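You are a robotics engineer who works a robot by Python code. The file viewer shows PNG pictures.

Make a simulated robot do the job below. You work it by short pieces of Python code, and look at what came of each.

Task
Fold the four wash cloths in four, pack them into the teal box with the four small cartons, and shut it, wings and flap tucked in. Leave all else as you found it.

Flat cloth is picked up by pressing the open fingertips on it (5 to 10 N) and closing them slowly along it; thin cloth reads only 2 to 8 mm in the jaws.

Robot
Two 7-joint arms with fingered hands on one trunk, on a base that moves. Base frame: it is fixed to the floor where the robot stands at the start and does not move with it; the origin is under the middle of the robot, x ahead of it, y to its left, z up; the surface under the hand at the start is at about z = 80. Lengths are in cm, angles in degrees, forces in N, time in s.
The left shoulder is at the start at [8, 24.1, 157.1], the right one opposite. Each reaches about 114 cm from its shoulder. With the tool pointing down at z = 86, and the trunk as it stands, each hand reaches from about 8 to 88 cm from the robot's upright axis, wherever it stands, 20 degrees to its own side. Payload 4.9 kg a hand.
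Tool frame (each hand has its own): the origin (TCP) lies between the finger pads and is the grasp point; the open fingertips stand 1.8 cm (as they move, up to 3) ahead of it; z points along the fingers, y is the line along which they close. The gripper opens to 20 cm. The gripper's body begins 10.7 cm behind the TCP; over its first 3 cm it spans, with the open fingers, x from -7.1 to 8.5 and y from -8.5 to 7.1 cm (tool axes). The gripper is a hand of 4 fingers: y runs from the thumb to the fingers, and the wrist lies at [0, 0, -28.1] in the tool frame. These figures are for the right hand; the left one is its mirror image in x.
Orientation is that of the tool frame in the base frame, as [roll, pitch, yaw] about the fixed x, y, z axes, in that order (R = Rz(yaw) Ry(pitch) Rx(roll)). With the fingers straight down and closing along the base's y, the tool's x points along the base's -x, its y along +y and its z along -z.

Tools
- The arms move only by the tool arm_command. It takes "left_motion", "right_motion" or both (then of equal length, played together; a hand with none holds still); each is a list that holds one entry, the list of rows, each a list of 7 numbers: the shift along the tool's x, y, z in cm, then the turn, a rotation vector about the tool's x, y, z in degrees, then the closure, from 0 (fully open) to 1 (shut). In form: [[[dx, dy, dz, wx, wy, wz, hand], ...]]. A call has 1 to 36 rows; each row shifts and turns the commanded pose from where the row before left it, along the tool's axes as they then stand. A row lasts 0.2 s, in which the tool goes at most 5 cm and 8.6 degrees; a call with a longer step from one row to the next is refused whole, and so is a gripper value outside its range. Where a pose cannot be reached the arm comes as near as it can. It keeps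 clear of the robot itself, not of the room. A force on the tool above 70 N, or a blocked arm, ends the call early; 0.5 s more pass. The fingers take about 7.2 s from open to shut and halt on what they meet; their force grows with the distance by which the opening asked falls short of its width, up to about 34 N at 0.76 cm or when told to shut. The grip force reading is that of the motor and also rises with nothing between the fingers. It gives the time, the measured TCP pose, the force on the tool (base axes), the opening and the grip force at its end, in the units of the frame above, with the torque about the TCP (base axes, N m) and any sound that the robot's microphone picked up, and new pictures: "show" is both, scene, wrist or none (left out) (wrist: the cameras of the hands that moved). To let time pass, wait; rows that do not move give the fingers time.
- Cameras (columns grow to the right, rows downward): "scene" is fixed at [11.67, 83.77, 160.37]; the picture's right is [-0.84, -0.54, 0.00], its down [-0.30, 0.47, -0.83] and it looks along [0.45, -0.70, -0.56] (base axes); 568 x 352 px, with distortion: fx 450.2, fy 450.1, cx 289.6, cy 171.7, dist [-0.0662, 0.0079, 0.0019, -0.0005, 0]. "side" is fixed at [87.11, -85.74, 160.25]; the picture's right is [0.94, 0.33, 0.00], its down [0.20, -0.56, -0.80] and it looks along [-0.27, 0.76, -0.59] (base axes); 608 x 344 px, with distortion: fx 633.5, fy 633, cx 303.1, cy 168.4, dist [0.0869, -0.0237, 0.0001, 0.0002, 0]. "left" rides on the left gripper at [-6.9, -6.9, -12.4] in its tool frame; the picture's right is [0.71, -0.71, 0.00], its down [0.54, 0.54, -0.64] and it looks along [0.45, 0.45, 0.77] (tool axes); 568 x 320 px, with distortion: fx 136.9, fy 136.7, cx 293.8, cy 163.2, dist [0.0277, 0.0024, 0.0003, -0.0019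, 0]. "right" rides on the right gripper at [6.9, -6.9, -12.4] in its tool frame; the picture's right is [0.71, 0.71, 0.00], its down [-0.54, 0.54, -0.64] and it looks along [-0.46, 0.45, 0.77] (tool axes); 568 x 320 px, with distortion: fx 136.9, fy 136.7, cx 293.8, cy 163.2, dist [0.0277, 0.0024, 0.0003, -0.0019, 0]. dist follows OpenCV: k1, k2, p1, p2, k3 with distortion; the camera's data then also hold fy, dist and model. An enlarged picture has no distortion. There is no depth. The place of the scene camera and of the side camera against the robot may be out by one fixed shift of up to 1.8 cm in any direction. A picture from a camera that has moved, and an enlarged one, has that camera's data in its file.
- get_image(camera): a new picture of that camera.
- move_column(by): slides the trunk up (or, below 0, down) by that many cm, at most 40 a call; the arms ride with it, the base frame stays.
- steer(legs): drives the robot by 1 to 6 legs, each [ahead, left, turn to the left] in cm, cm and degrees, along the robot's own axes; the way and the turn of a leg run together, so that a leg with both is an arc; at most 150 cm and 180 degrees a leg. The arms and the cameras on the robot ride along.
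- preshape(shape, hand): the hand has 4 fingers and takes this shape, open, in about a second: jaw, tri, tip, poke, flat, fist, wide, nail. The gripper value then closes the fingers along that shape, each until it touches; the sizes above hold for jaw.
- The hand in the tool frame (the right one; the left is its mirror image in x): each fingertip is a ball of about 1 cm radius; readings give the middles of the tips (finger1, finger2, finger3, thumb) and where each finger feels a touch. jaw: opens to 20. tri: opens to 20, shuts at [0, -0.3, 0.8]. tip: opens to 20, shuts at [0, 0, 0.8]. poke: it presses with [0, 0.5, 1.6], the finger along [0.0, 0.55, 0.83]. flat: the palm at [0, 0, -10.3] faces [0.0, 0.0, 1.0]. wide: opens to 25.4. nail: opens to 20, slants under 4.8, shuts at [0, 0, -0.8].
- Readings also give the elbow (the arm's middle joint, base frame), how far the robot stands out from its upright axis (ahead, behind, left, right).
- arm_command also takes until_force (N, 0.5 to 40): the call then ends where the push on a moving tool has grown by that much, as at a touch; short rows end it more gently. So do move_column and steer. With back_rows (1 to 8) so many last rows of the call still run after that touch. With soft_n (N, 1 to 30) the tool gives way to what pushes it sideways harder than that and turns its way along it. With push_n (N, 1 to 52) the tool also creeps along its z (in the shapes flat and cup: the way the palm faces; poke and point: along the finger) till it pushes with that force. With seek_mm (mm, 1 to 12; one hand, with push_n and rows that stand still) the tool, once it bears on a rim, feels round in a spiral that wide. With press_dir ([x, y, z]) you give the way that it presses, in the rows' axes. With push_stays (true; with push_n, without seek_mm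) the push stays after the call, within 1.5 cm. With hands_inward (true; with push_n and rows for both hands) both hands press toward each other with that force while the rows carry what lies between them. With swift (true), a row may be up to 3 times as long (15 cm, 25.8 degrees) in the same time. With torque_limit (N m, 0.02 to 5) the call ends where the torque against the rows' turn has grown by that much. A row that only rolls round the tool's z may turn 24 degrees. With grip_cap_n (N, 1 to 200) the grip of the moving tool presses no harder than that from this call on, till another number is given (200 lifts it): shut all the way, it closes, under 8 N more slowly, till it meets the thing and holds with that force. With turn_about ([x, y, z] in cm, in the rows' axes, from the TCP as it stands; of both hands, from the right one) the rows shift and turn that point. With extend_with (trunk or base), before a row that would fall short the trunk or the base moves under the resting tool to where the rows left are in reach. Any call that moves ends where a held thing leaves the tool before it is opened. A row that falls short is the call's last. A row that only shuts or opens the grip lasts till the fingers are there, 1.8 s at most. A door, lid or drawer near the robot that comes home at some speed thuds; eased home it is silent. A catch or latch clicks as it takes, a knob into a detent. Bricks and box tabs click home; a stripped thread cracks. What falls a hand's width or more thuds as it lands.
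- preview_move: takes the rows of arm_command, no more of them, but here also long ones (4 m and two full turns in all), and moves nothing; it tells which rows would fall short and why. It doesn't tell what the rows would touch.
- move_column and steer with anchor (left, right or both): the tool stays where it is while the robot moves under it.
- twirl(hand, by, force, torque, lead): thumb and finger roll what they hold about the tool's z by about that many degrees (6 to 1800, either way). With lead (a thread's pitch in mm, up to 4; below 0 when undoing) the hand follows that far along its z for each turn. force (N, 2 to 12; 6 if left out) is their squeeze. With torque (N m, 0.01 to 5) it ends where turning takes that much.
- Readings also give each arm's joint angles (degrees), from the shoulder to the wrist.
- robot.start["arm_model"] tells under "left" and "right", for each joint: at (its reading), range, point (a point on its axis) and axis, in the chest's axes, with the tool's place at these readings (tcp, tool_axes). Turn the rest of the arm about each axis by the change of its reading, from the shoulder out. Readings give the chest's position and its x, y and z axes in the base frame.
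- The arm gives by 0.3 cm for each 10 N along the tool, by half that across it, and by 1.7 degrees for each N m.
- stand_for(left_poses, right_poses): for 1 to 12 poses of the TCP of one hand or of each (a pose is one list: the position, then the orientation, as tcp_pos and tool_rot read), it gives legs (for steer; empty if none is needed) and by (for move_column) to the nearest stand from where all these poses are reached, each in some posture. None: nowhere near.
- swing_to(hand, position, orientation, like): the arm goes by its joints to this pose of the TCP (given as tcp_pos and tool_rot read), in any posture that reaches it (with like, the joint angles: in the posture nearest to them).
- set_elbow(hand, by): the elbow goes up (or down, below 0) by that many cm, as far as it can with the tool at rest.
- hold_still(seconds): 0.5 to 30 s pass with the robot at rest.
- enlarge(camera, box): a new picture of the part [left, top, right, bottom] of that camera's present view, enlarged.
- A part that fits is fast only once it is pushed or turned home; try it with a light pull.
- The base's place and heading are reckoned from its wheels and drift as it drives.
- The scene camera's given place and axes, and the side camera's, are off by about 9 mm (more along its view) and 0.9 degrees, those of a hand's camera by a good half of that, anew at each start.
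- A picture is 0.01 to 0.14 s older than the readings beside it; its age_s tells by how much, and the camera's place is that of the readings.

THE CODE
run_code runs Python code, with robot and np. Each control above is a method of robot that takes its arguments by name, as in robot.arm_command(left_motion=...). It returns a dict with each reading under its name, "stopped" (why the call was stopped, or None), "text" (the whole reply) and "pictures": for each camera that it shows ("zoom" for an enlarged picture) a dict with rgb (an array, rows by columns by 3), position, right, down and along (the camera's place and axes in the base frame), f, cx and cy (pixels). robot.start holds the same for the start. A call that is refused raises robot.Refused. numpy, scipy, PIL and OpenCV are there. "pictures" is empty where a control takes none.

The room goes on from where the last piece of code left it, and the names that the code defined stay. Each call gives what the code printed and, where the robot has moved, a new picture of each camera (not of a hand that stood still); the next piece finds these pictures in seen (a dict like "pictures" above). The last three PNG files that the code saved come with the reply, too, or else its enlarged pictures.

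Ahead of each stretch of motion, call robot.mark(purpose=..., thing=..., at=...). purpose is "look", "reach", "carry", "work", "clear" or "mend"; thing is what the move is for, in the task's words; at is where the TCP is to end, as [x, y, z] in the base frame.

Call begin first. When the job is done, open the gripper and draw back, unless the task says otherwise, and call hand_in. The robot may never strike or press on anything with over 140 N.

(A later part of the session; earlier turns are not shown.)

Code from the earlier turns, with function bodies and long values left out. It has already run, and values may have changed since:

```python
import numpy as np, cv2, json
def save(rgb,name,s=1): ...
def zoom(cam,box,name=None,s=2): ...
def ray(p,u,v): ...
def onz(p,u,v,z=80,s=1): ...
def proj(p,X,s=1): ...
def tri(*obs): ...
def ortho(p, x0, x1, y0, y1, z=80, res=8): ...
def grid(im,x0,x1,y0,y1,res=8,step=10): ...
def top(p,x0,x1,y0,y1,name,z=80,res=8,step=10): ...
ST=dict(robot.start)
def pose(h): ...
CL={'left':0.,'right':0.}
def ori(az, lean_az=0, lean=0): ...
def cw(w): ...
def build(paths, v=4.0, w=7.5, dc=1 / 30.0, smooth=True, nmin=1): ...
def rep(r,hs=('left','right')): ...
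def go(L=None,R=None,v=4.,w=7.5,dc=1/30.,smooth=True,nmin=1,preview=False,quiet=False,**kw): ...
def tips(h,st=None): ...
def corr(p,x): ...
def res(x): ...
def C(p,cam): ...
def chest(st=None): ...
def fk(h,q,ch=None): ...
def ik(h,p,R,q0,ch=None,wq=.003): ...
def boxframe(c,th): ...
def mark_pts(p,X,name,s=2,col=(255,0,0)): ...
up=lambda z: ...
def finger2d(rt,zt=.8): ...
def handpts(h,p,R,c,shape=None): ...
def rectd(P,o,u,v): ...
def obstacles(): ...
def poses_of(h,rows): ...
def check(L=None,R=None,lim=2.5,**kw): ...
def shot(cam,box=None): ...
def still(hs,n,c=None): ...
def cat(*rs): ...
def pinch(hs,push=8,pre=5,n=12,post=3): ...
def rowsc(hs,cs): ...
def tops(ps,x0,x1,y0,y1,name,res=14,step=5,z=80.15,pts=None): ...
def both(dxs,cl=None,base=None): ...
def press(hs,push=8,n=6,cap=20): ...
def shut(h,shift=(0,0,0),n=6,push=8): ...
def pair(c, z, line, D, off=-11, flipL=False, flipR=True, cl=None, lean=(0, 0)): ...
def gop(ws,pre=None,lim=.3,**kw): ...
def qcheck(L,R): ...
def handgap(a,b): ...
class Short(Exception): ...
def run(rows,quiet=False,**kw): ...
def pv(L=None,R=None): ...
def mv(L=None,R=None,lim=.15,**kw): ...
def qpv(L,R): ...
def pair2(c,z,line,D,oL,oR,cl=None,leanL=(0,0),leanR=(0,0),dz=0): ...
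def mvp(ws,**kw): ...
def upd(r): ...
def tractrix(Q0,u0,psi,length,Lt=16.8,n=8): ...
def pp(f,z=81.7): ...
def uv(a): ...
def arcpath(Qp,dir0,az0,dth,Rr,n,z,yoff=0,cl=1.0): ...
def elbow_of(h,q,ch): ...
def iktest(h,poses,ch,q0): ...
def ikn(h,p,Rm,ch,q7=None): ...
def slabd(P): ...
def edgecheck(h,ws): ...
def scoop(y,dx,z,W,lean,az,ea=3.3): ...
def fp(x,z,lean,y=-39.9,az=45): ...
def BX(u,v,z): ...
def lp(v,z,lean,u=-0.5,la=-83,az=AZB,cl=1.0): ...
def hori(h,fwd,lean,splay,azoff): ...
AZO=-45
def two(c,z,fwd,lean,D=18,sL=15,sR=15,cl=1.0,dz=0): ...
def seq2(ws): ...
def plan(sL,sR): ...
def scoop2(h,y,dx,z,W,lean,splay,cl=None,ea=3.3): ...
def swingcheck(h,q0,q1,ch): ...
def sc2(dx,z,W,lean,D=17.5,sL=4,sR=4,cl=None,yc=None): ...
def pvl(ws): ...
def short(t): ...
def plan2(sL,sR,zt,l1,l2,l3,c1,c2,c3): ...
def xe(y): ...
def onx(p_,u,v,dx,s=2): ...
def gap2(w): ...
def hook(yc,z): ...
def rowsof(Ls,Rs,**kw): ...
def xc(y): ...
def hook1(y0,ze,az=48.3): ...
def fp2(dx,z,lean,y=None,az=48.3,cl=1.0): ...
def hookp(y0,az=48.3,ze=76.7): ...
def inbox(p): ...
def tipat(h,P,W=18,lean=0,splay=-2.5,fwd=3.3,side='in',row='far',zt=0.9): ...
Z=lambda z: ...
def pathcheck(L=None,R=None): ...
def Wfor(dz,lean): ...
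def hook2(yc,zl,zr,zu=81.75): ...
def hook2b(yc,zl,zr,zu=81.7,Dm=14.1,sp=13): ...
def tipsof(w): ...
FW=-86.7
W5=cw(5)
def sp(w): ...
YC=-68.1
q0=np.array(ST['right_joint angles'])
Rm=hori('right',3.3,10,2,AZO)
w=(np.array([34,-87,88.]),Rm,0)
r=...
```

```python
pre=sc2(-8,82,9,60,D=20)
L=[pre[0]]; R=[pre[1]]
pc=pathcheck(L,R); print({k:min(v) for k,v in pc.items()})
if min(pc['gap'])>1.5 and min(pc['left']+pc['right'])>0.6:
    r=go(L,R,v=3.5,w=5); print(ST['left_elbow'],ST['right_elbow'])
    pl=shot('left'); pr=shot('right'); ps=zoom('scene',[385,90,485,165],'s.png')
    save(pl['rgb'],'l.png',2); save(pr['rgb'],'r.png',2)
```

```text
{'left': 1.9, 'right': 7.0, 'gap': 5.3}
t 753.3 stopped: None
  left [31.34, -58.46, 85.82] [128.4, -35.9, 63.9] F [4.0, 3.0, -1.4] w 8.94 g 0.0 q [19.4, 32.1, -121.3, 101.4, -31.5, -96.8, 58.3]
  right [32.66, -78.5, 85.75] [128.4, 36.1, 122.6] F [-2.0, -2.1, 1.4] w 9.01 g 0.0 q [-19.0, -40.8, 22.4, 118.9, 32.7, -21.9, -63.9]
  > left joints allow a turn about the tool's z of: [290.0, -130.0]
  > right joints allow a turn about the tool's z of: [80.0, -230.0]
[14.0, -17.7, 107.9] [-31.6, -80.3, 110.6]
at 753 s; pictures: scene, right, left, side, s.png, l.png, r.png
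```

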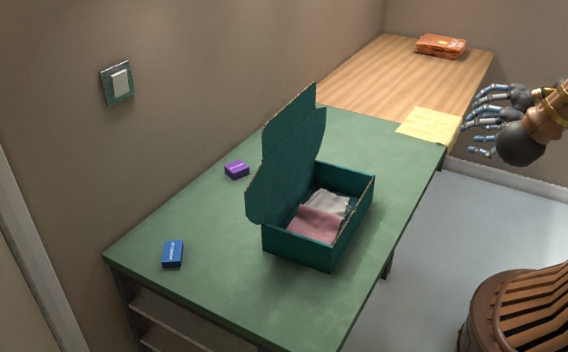

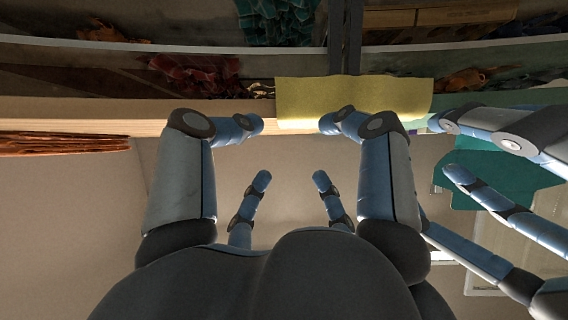

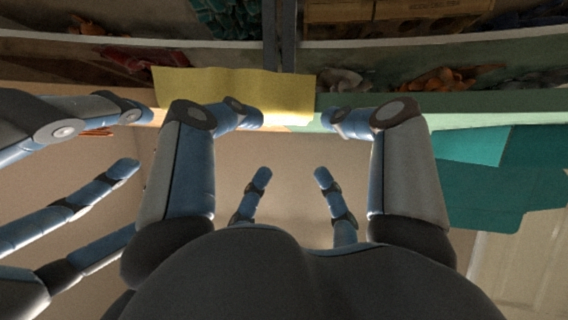

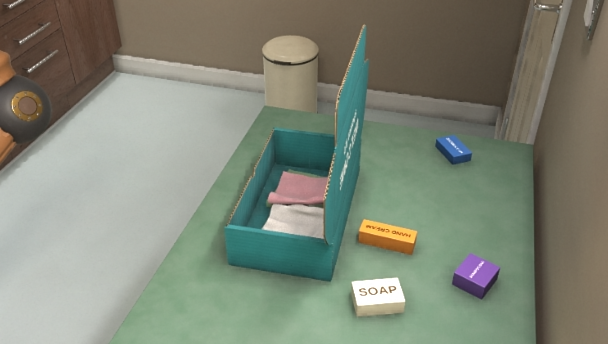

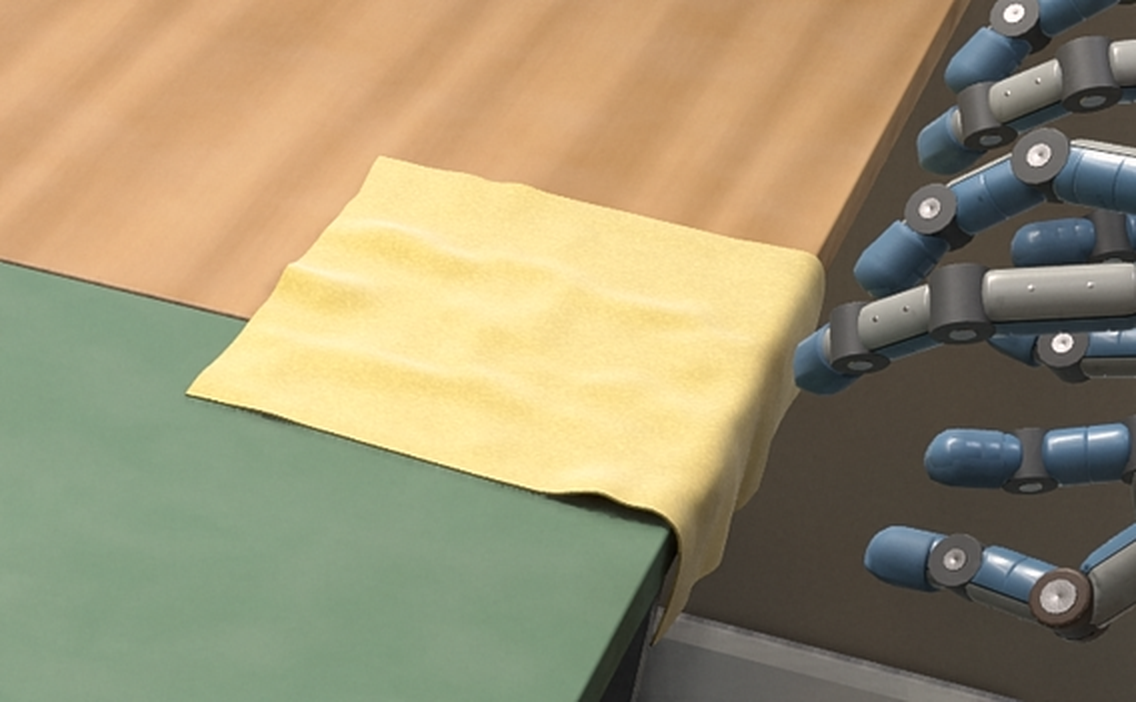

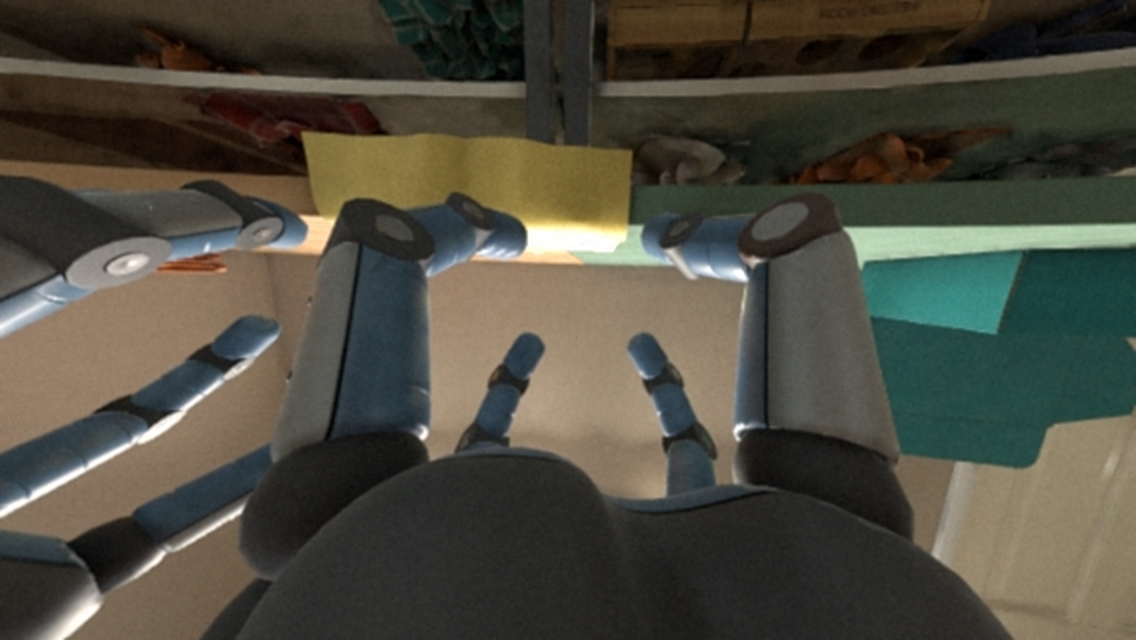

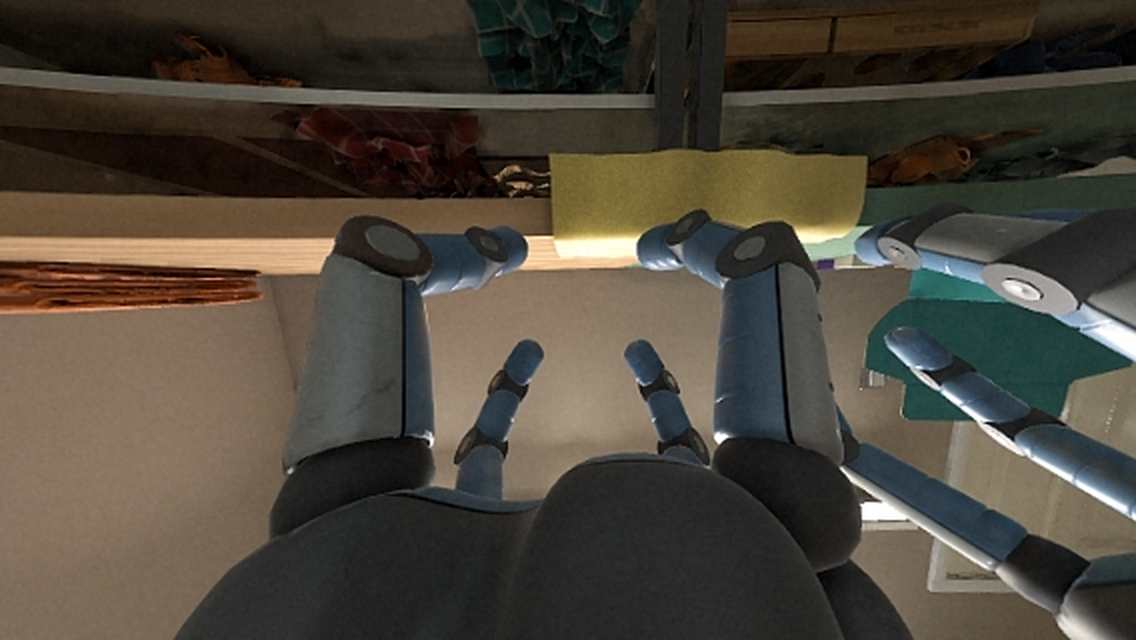

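```python
print(np.round(pre[0][0],2),np.round(pre[1][0],2))
print('Lc',tri((pl,632,150,2),(pr,868,157,2)))
print('Rc',tri((pl,302,131,2),(pr,550,154,2)))
for nm,p,u,v in (('Lc',pl,632,150),('L',pl,560,145),('Lmid',pl,500,138),('Rc',pr,550,154),('R',pr,610,154),('Rmid',pr,680,150),('Ltop',pl,629,226),('Rtop',pr,553,236)):
    print(nm,[np.round(onx(p,u,v,dx),1) for dx in(0,-0.7,-1.4)])
```

```text
[ 31.37 -58.43  85.77] [ 32.57 -78.54  85.77]
Lc (array([ 38.13, -55.56,  74.62]), [0.4527552913742423, 0.45275529137425224])
Rc (array([ 39.46, -80.06,  73.98]), [0.42451132479524184, 0.4245113247952496])
Lc [array([ 38. , -55.5,  74.2]), array([ 37.3, -55.6,  74.5]), array([ 36.6, -55.7,  74.8])]
L [array([ 38.3, -60.8,  73.9]), array([ 37.6, -60.8,  74.3]), array([ 36.9, -60.7,  74.6])]
Lmid [array([ 38.5, -65.3,  73.6]), array([ 37.8, -65.1,  73.9]), array([ 37.1, -64.9,  74.2])]
Rc [array([ 39.4, -80. ,  74.5]), array([ 38.7, -80. ,  74.8]), array([ 38. , -80. ,  75.1])]
R [array([ 39.2, -75.6,  74.5]), array([ 38.5, -75.8,  74.8]), array([ 37.8, -75.9,  75.1])]
Rmid [array([ 38.8, -70.4,  74.3]), array([ 38.2, -70.7,  74.6]), array([ 37.5, -71. ,  74.9])]
Ltop [array([ 37.9, -55.4,  79.5]), array([ 37.3, -55.5,  79.6]), array([ 36.6, -55.6,  79.8])]
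Rtop [array([ 39.4, -80.1,  80.2]), array([ 38.7, -80.1,  80.3]), array([ 38. , -80.1,  80.4])]
at 753 s; pictures: none, as the robot has not moved
```

```python
YC=-67.8; zl,zr=74.1,74.35
def entry(yc,zl,zr,zu=81.75,Dm=14.2,sp_=13):
    out=[]
    for h,ze,s in (('left',zl,1),('right',zr,-1)):
        f=lambda dx,z,W,lean,D,sp,cl=None: scoop2(h,yc+s*D/2,dx,z,W,lean,sp,cl)
        W1=max(10.3,Wfor(zu-(ze-1.45),82))
        out.append([f(-3.5,ze-1.5,W1,82,Dm+.4,sp_),f(2.0,ze-1.45,W1,82,Dm,sp_),f(2.0,ze-0.7,max(9.8,Wfor(zu-(ze-0.7),82)),82,Dm,sp_)])
    return list(zip(*out))
E=entry(YC,zl,zr); H=hook2b(YC,zl,zr)
ws=[two((38.3,-67.6),88,3.3,58,17.8,10,19),two((41,-65),96,3,42,17.8,9,23),two((43.5,-56),103.5,-10,35,17.8,8,26),two((46,-50),104.5,-38,33,17.8,8,28),two((46,-49),104.7,-63,29,17.8,8,28),two((xc(-51),-51),104.2,FW,22,17.8,8,28),two((xc(-34),-34),91.8,FW,15,18,8,28),two((xc(-46),-46),84,FW,-24,18,8,24)]
t=pvl(E+H+ws); print(short(t)); print([gap2(w) for w in E+H]); pc=pathcheck(*seq2(E)); print({k:min(v) for k,v in pc.items()})
if 'every row' in t:
    r=go(*seq2(E),v=[2.5,1.2,0.6],w=5); print(ST['left_elbow'],ST['right_elbow'])
    print(np.round(tips('left'),1)); print(np.round(tips('right'),1))
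    pl=shot('left'); pr=shot('right')
    save(pl['rgb'],'l.png',2); save(pr['rgb'],'r.png',2)
```

```text
every row is in reach
[1.9, 1.5, 1.6, 1.5, 1.6, 2.1, 3.0, 4.0, 5.8, 7.2]
{'left': 0.5, 'right': 0.5, 'gap': 1.6}
t 756.4 stopped: None
  left [40.08, -60.46, 77.62] [100.7, -42.9, 72.8] F [5.3, 2.1, -2.7] w 9.76 g 0.0 q [4.8, 31.5, -119.1, 66.9, -51.6, -83.3, 80.9]
  right [40.88, -74.96, 77.86] [100.3, 42.8, 113.8] F [-3.3, -2.3, 1.5] w 9.66 g 0.0 q [-66.1, -37.5, 33.6, 83.1, 38.0, 29.9, -54.0]
  > left joints allow a turn about the tool's z of: [280.0, -100.0]
  > right joints allow a turn about the tool's z of: [240.0, -180.0]
[14.1, -23.5, 107.8] [-14.9, -93.4, 109.4]
[[ 39.6 -64.6  73.6]
 [ 40.8 -64.7  81.7]
 [ 42.1 -56.5  81.4]
 [ 41.  -56.4  73.2]]
[[ 39.9 -70.9  73.9]
 [ 41.1 -70.9  81.9]
 [ 43.3 -78.5  81.6]
 [ 42.3 -78.8  73.5]]
at 757 s; pictures: scene, right, left, side, l.png, r.png
```

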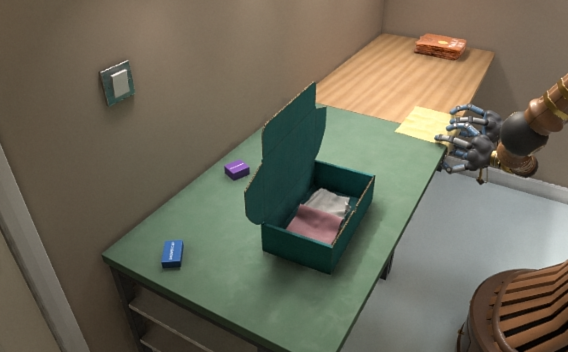

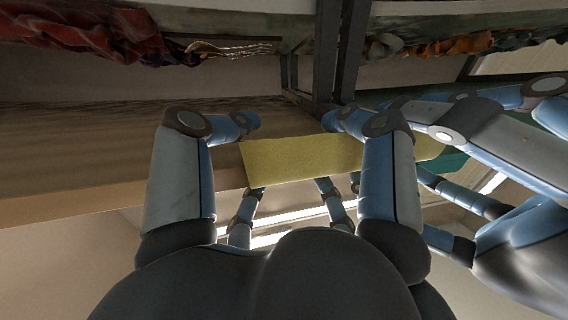

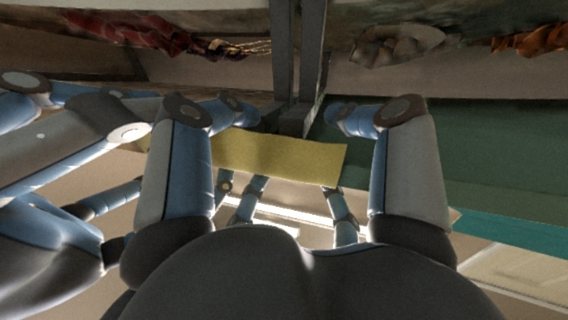

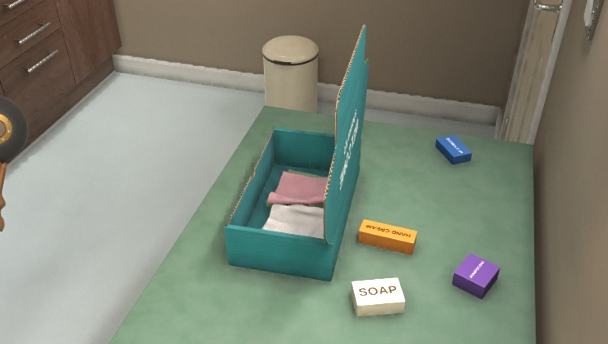

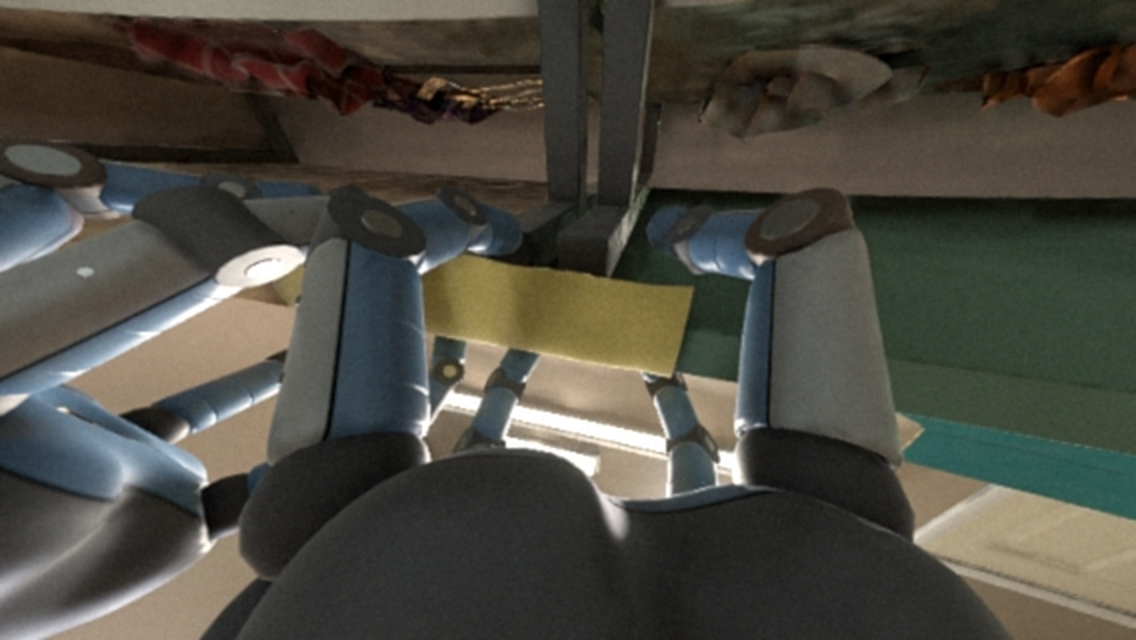

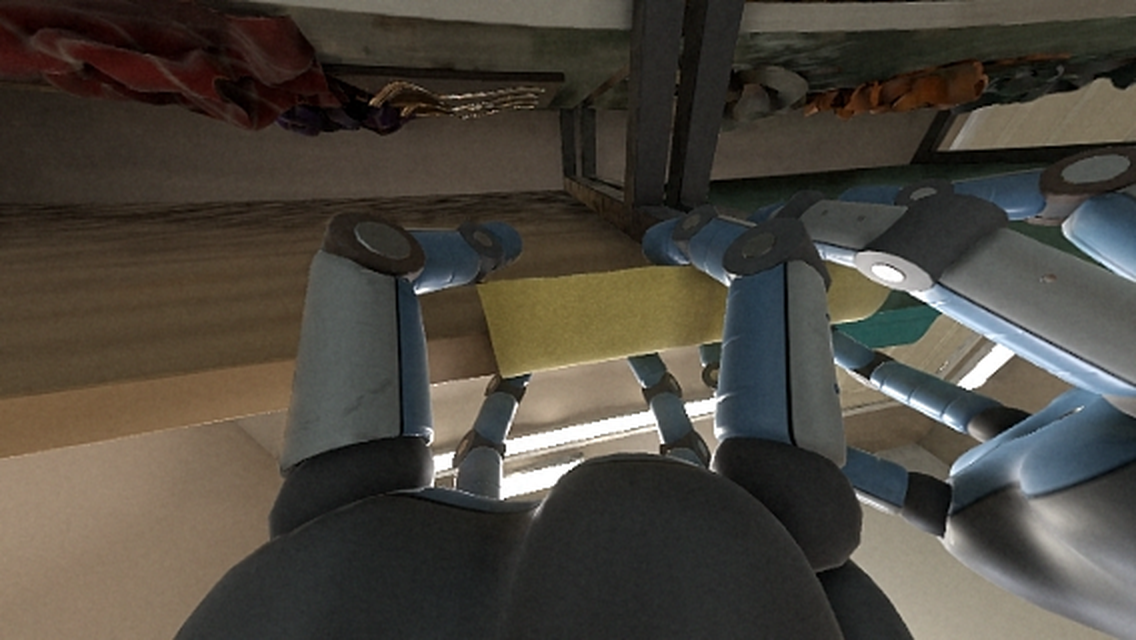

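```python
H=hook2b(YC,74.45,74.75); print([gap2(w) for w in H])
for i,h in enumerate(('left','right')): print([e[0] for e in edgecheck(h,[w[i] for w in H])])
robot.mark(purpose='reach',thing='yellow wash cloth: grip its near corners',at=[36.0,-59.0,83.2])
Ls,Rs=seq2(H)
rows=build({'left':Ls,'right':Rs},.8,4,1/35.)
for h in rows: rows[h]+=[[0,0,0,0,0,0,1.0]]*6
r=run(rows,grip_cap_n=12)
ps=zoom('scene',[405,95,485,165],'s.png')
zoom('left',[200,80,390,220],'l.png'); zoom('right',[200,80,390,220],'r.png')
```

```text
[1.5, 1.6, 2.1, 3.0, 4.0, 5.7, 7.2]
[1.0, 0.6, 0.7, 0.5, 0.7, 1.0, 1.7]
[1.2, 0.3, 0.5, 0.3, 0.3, 0.5, 1.2]
t 762.8 stopped: None
  left [35.93, -58.93, 83.19] [114.9, -38.5, 66.3] F [5.2, -0.7, -1.4] w 1.94 g 12.0 q [17.7, 34.9, -125.4, 91.1, -40.9, -88.5, 67.8]
  right [37.45, -76.92, 83.17] [113.6, 35.8, 127.4] F [-3.5, 0.3, 0.4] w 2.35 g 12.2 q [-64.2, -50.2, 34.2, 102.0, 43.0, 10.6, -50.6]
  > left joints allow a turn about the tool's z of: [280.0, -120.0]
  > right joints allow a turn about the tool's z of: [250.0, -220.0]
at 763 s; pictures: scene, right, left, side, s.png, l.png, r.png
```

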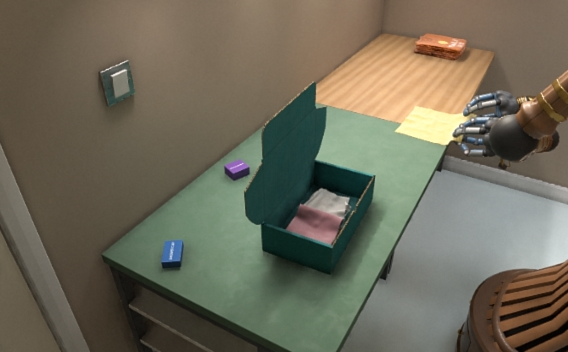

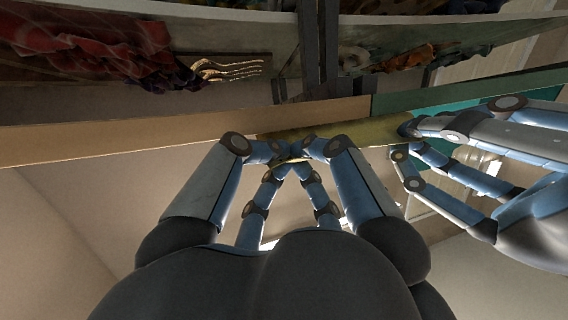

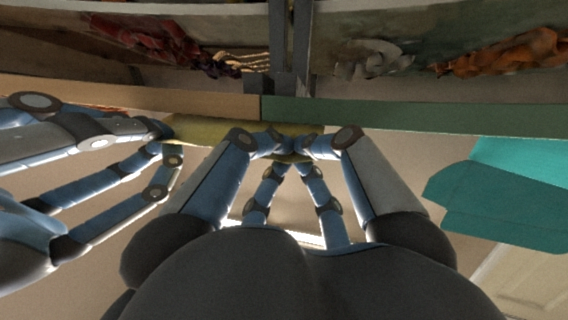

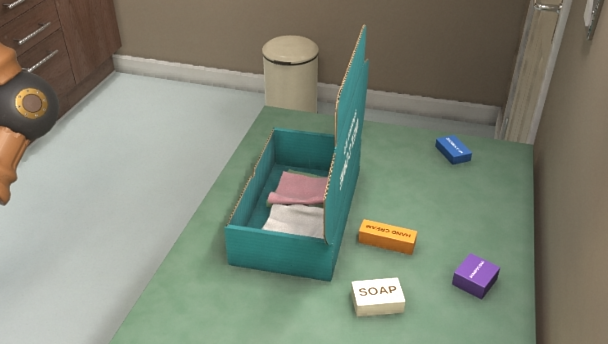

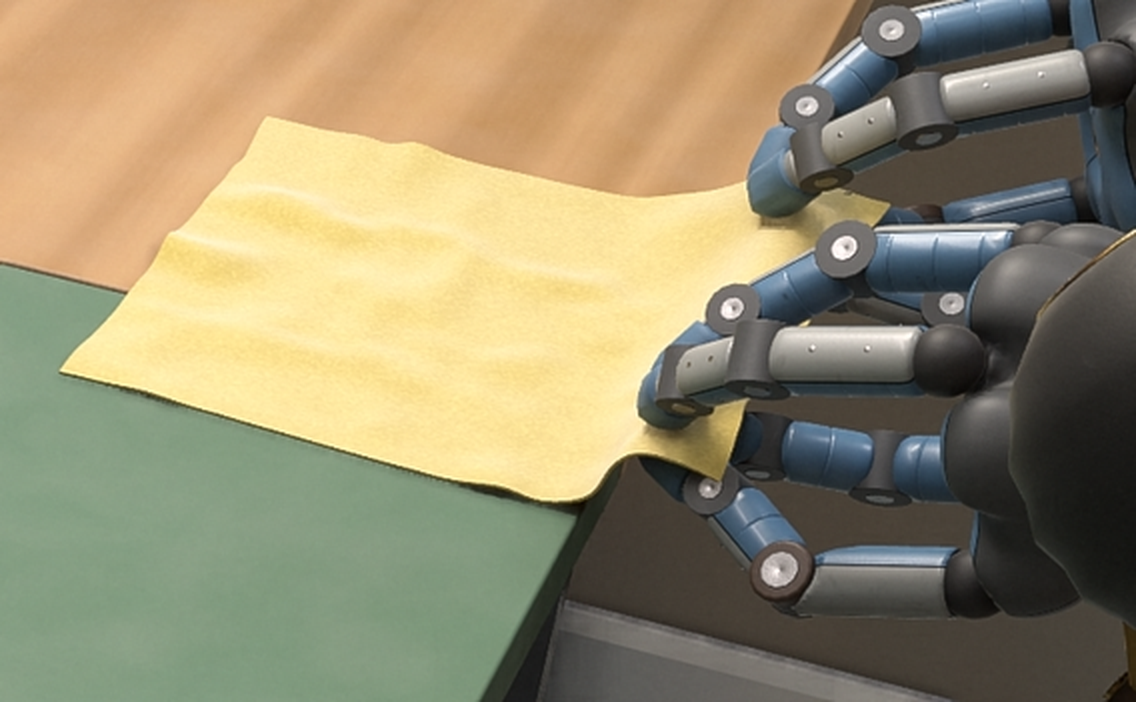

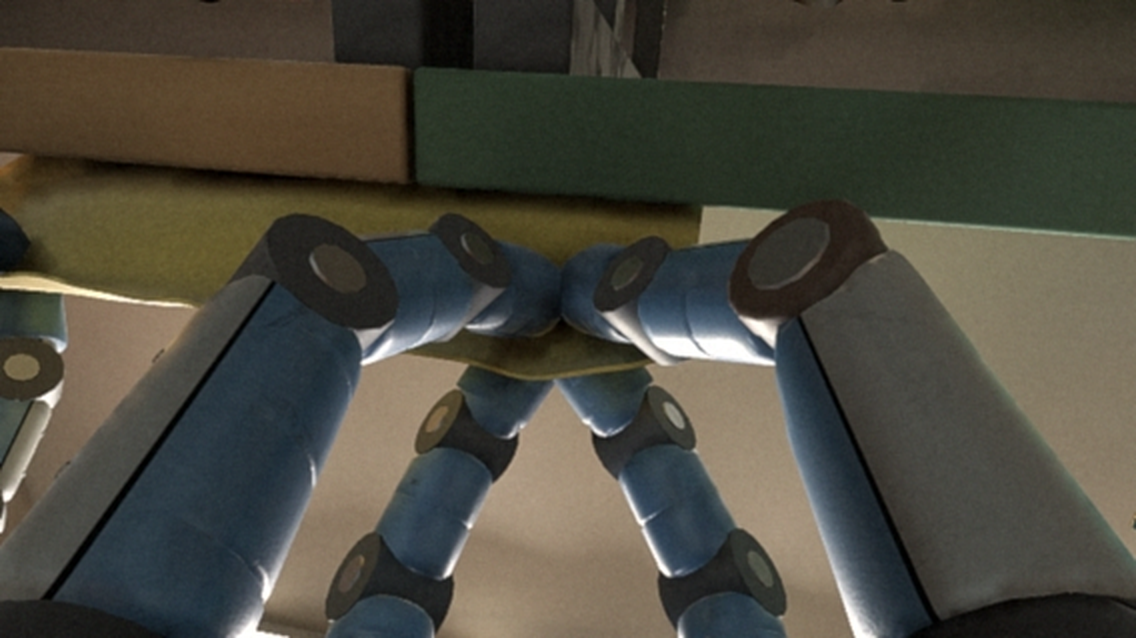

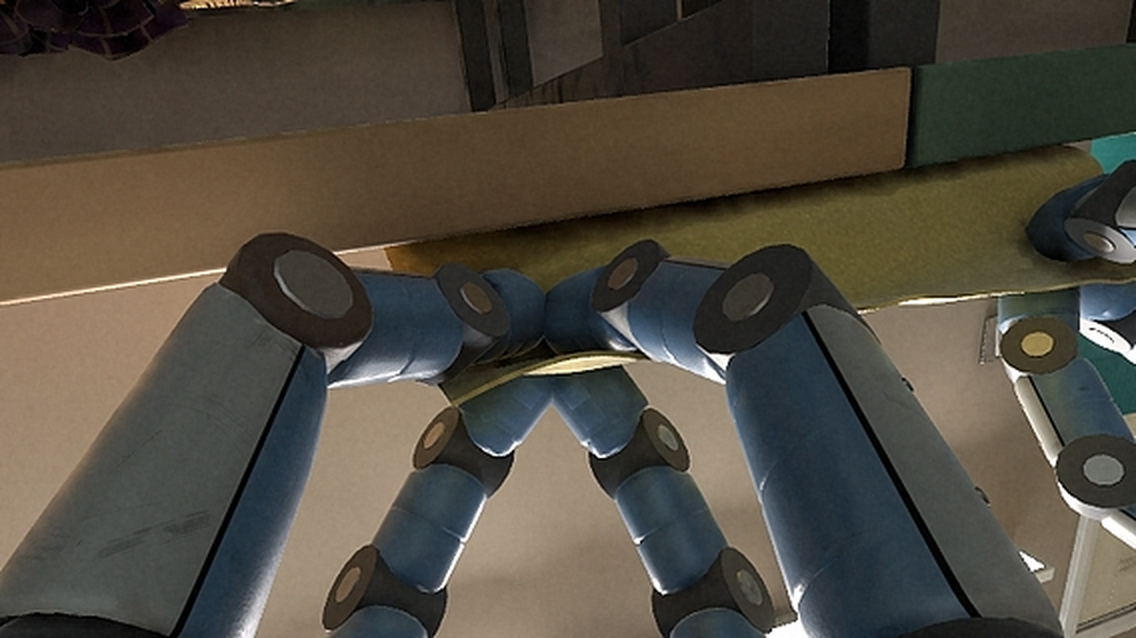

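```python
ws=[two((38.5,-67.6),88,3.3,58,18.0,10,19),two((41.5,-65),96,3,42,18,9,23),two((43.5,-58),103.5,-10,35,18,8,26),two((45.5,-53),104.7,-38,33,18,8,28),two((46,-52.5),104.7,-63,29,18,8,28),two((xc(-53),-53),104.2,FW,22,18,8,28)]
lay=[two((xc(-50),-50),101.6,FW,22,18,8,28),two((xc(-45),-45),99.5,FW,22,18,8,28),two((xc(-39.5),-39.5),95.5,FW,20,18,8,28),two((xc(-34),-34),91.8,FW,15,18,8,28)]
flip=[two((xc(-37.5),-37.5),91,FW,3,18,8,28),two((xc(-42),-42),88.3,FW,-10,18,8,27),two((xc(-46),-46),84,FW,-24,18,8,24)]
t=pvl(ws+lay+flip); print(short(t))
if 'every row' in t:
    robot.mark(purpose='carry',thing='yellow wash cloth',at=[54.8,-52.5,104.2])
    r=go(*seq2(ws),v=2.2,w=4)
    print(ST['left_elbow'],ST['right_elbow'])
    ps=zoom('scene',[360,50,490,170],'s.png')
```

```text
every row is in reach
t 769.9 stopped: None
  left [54.86, -52.34, 104.16] [158.6, -9.6, -41.2] F [-2.0, 1.7, -0.5] w 1.84 g 12.4 q [22.6, 77.1, -96.1, 81.6, 96.5, -67.2, -78.1]
  right [36.82, -53.4, 104.17] [145.3, -2.1, 54.7] F [1.7, -0.8, 1.6] w 1.84 g 11.8 q [-78.8, 3.1, 40.5, 130.2, -38.4, -113.7, 52.8]
  > left joints allow a turn about the tool's z of: [90.0, -280.0]
  > right joints allow a turn about the tool's z of: [120.0, -220.0]
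[33.8, -8.6, 136.7] [-3.7, -65.1, 102.6]
at 770 s; pictures: scene, right, left, side, s.png
```

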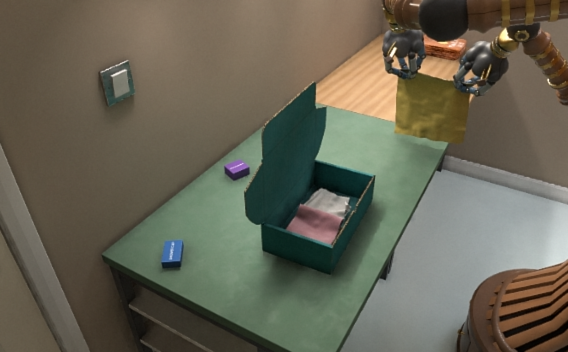

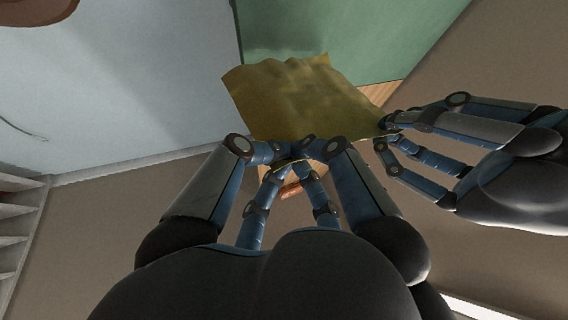

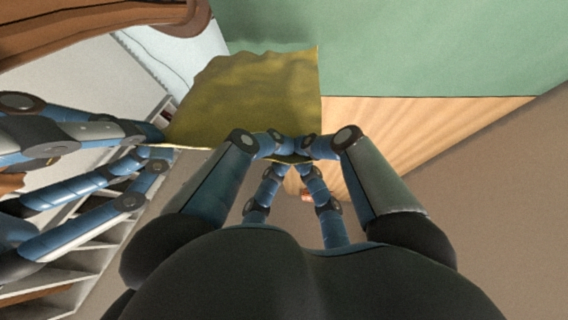

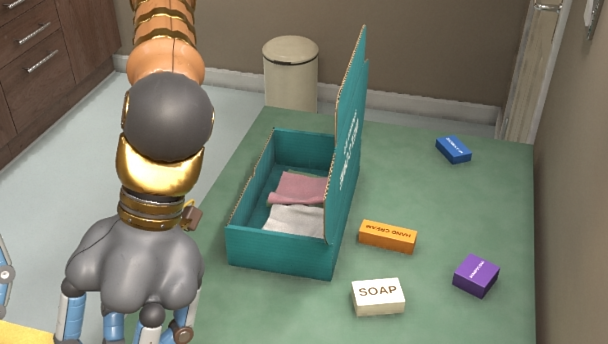

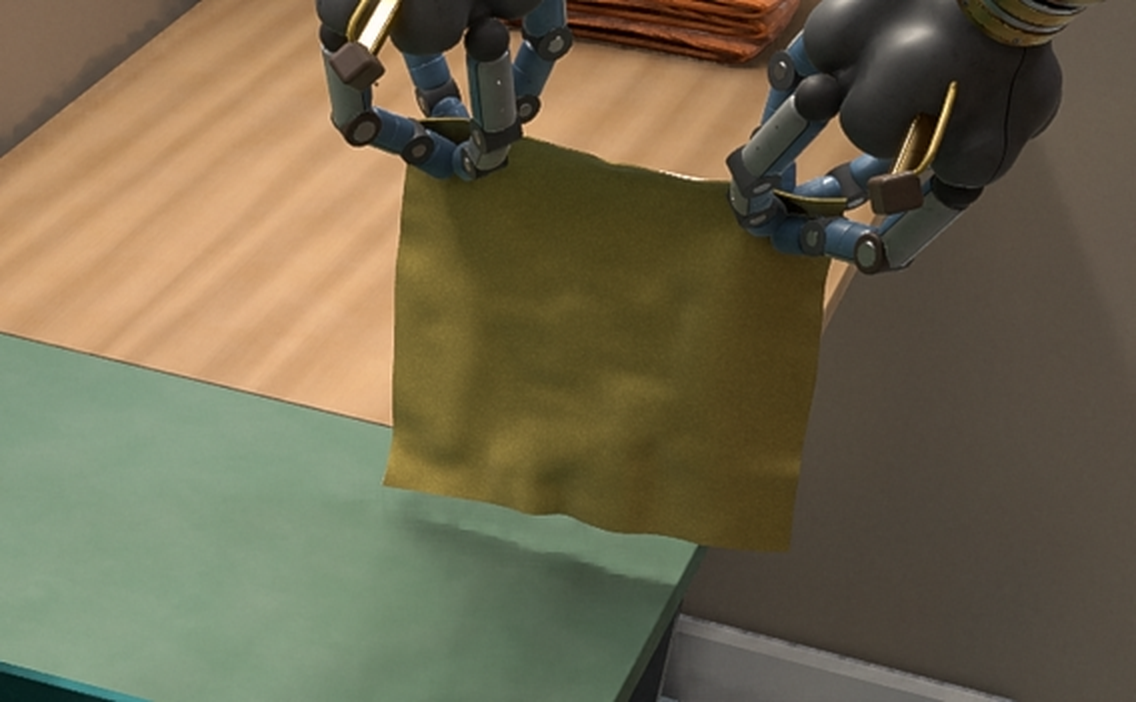

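```python
robot.mark(purpose='work',thing='yellow wash cloth: first fold',at=[54.1,-45.6,84])
r=go(*seq2(lay),v=1.2,w=4); print(ST['left_elbow'],ST['right_elbow'])
r=go(*seq2(flip[:2]),v=1.2,w=4); print(ST['left_elbow'],ST['right_elbow'])
ps=zoom('scene',[380,110,470,190],'s.png')
pl=shot('left'); pr=shot('right')
tops([pl,pr],28,64,-58,-26,'t.png',res=18)
```

```text
t 774.9 stopped: None
  left [53.7, -33.38, 91.69] [163.8, -5.2, -42.1] F [0.5, 0.1, 0.7] w 1.84 g 11.4 q [37.2, 72.1, -105.5, 81.8, 90.3, -66.5, -89.7]
  right [35.7, -34.51, 91.85] [149.2, -8.1, 54.1] F [1.8, -0.6, 1.7] w 1.84 g 12.4 q [-86.8, 10.2, 36.8, 104.9, -37.1, -99.8, 77.8]
  > left joints allow a turn about the tool's z of: [80.0, -260.0]
  > right joints allow a turn about the tool's z of: [100.0, -250.0]
[28.1, 0.8, 132.2] [-4.3, -58.99, 103.5]
t 777.2 stopped: None
  left [54.14, -41.58, 88.3] [-178.5, 12.8, -41.1] F [-1.6, 1.4, 0.7] w 1.84 g 12.5 q [11.5, 74.9, -111.2, 66.2, 86.1, -77.5, -73.6]
  right [36.19, -42.57, 88.33] [167.8, -25.9, 49.0] F [1.4, -0.4, -0.6] w 1.84 g 11.7 q [-83.9, -11.1, 42.3, 119.0, -2.9, -84.1, 87.8]
  > left joints allow a turn about the tool's z of: [90.0, -250.0]
  > right joints allow a turn about the tool's z of: [90.0, -270.0]
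[34.9, -16.7, 133.9] [-5.1, -75.9, 102.5]
at 778 s; pictures: scene, right, left, side, s.png, t.png
```

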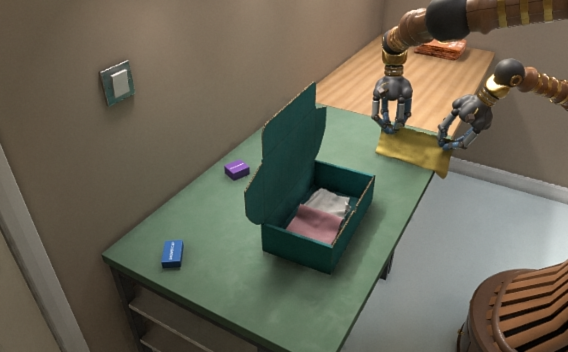

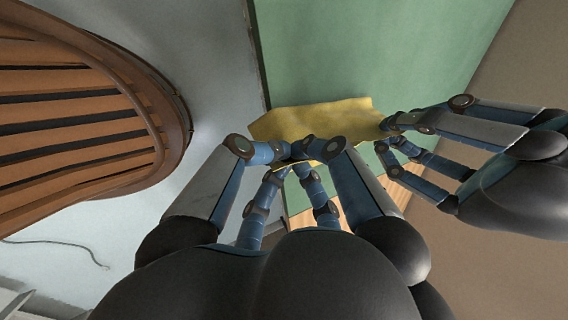

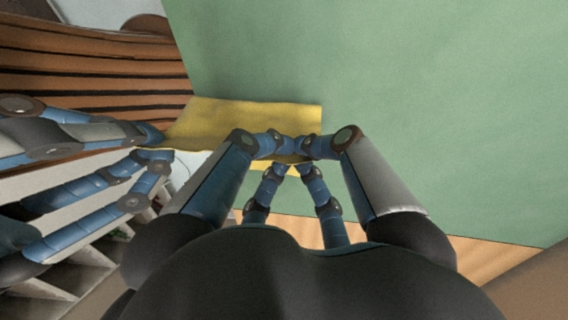

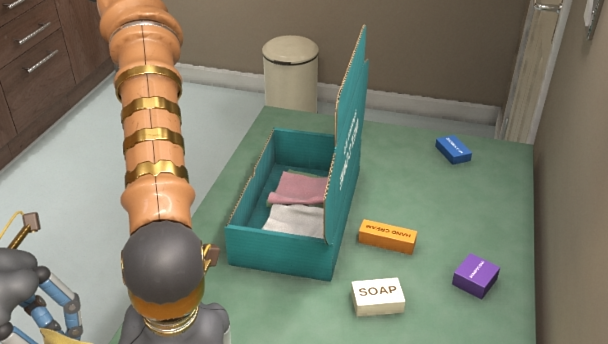

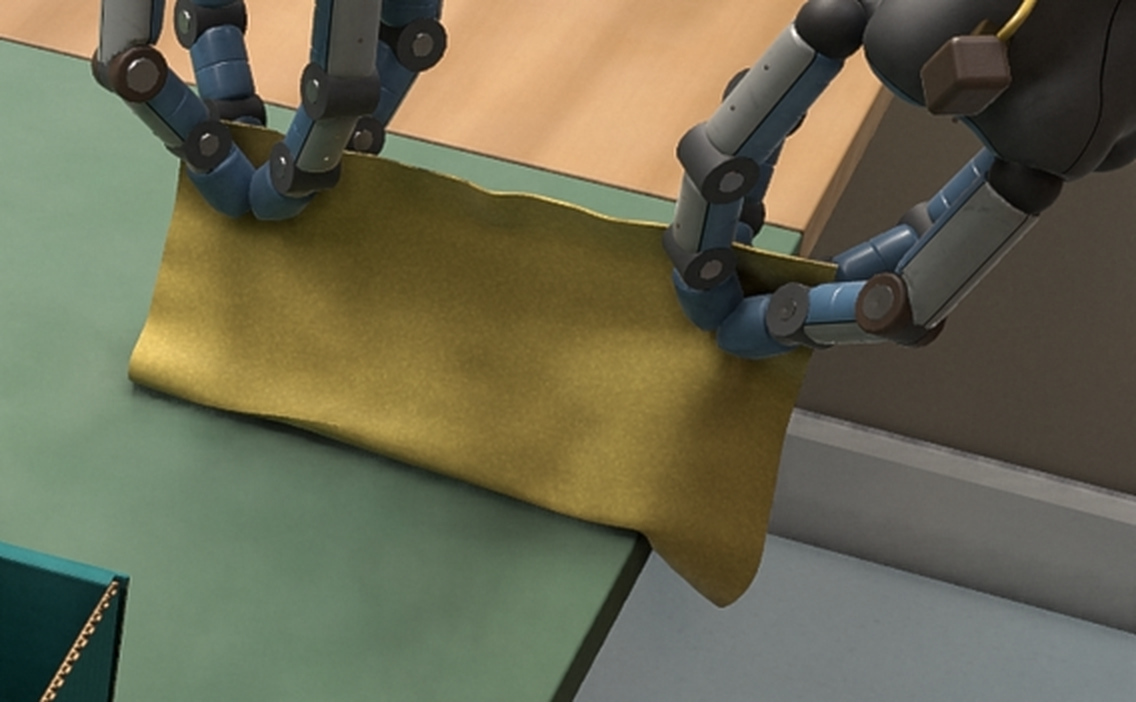

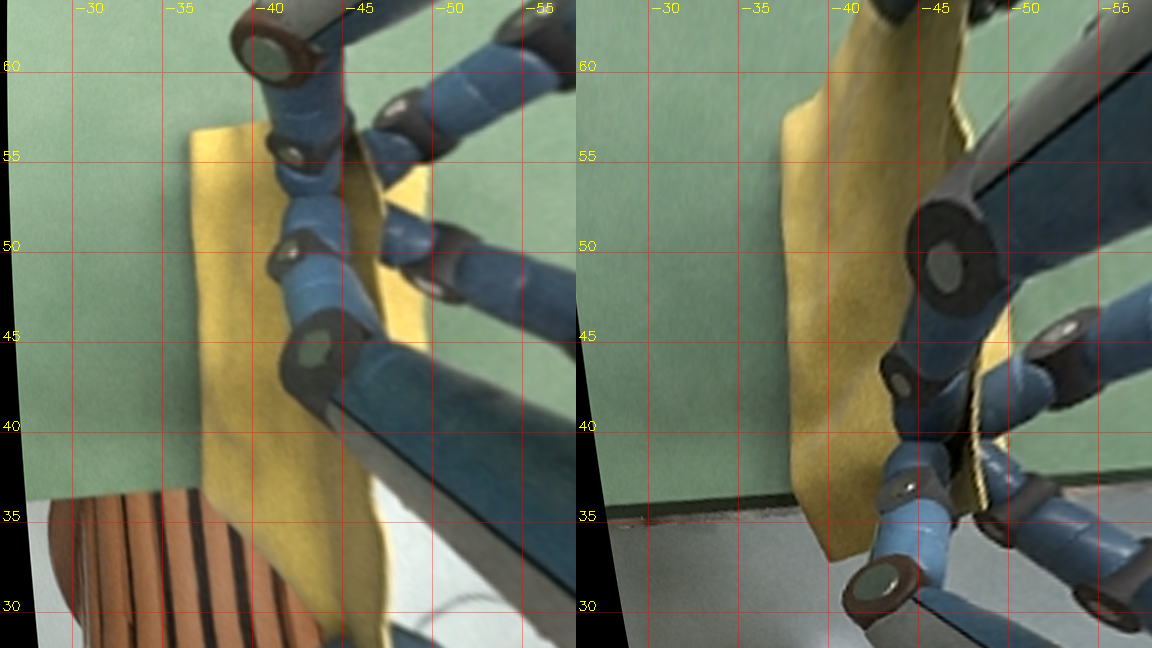

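```python
o=-0.3
w1=[two((xc(-46.0)+o,-46.0),84,FW,-24,18,8,24)]
w2=[two((xc(-48.7)+o,-48.7),84.2,FW,-20,18,8,24,cl=W5),two((xc(-50.4)+o,-50.4),86,FW,-12,18.3,8,24,cl=W5),two((xc(-50.7)+o,-50.7),90.5,FW,0,19,8,24,cl=W5)]
t=pvl(w1+w2); print(short(t))
if 'every row is in reach' in t:
    r=go(*seq2(w1),v=1.0,w=4)
    robot.mark(purpose='clear',thing='yellow wash cloth',at=[55,-50.2,90.5])
    r=run(rowsc(['left','right'],[W5]),quiet=True)
    r=go(*seq2(w2),v=[0.8,1.0,2.0],w=4)
    ps=zoom('scene',[380,110,470,190],'s.png')
    pl=shot('left'); pr=shot('right')
    tops([pl,pr],28,64,-58,-26,'t.png',res=18)
```

```text
every row is in reach
t 779.4 stopped: None
  left [54.07, -45.59, 84.02] [-167.7, 22.4, -37.3] F [0.2, 1.6, -0.8] w 1.84 g 12.2 q [-7.7, 69.7, -112.2, 41.2, 85.8, -84.8, -75.9]
  right [36.1, -46.59, 84.03] [-178.4, -33.5, 42.4] F [1.0, -0.9, -0.4] w 1.8 g 12.1 q [-78.7, -21.4, 42.9, 116.6, 17.0, -66.7, 87.8]
  > left joints allow a turn about the tool's z of: [90.0, -250.0]
  > right joints allow a turn about the tool's z of: [100.0, -280.0]
t 783.0 stopped: None
  left [54.81, -50.01, 90.49] [174.4, 5.6, -42.0] F [0.7, 1.2, -1.8] w 4.96 g 0.1 q [8.8, 74.3, -106.0, 64.9, 89.0, -72.9, -74.8]
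  right [35.85, -51.29, 90.46] [162.6, -16.7, 50.8] F [-1.4, 0.4, -0.1] w 5.07 g 0.2 q [-85.7, -14.3, 47.9, 124.4, -4.0, -95.4, 81.8]
  > left joints allow a turn about the tool's z of: [90.0, -250.0]
  > right joints allow a turn about the tool's z of: [100.0, -260.0]
at 784 s; pictures: scene, right, left, side, s.png, t.png
```

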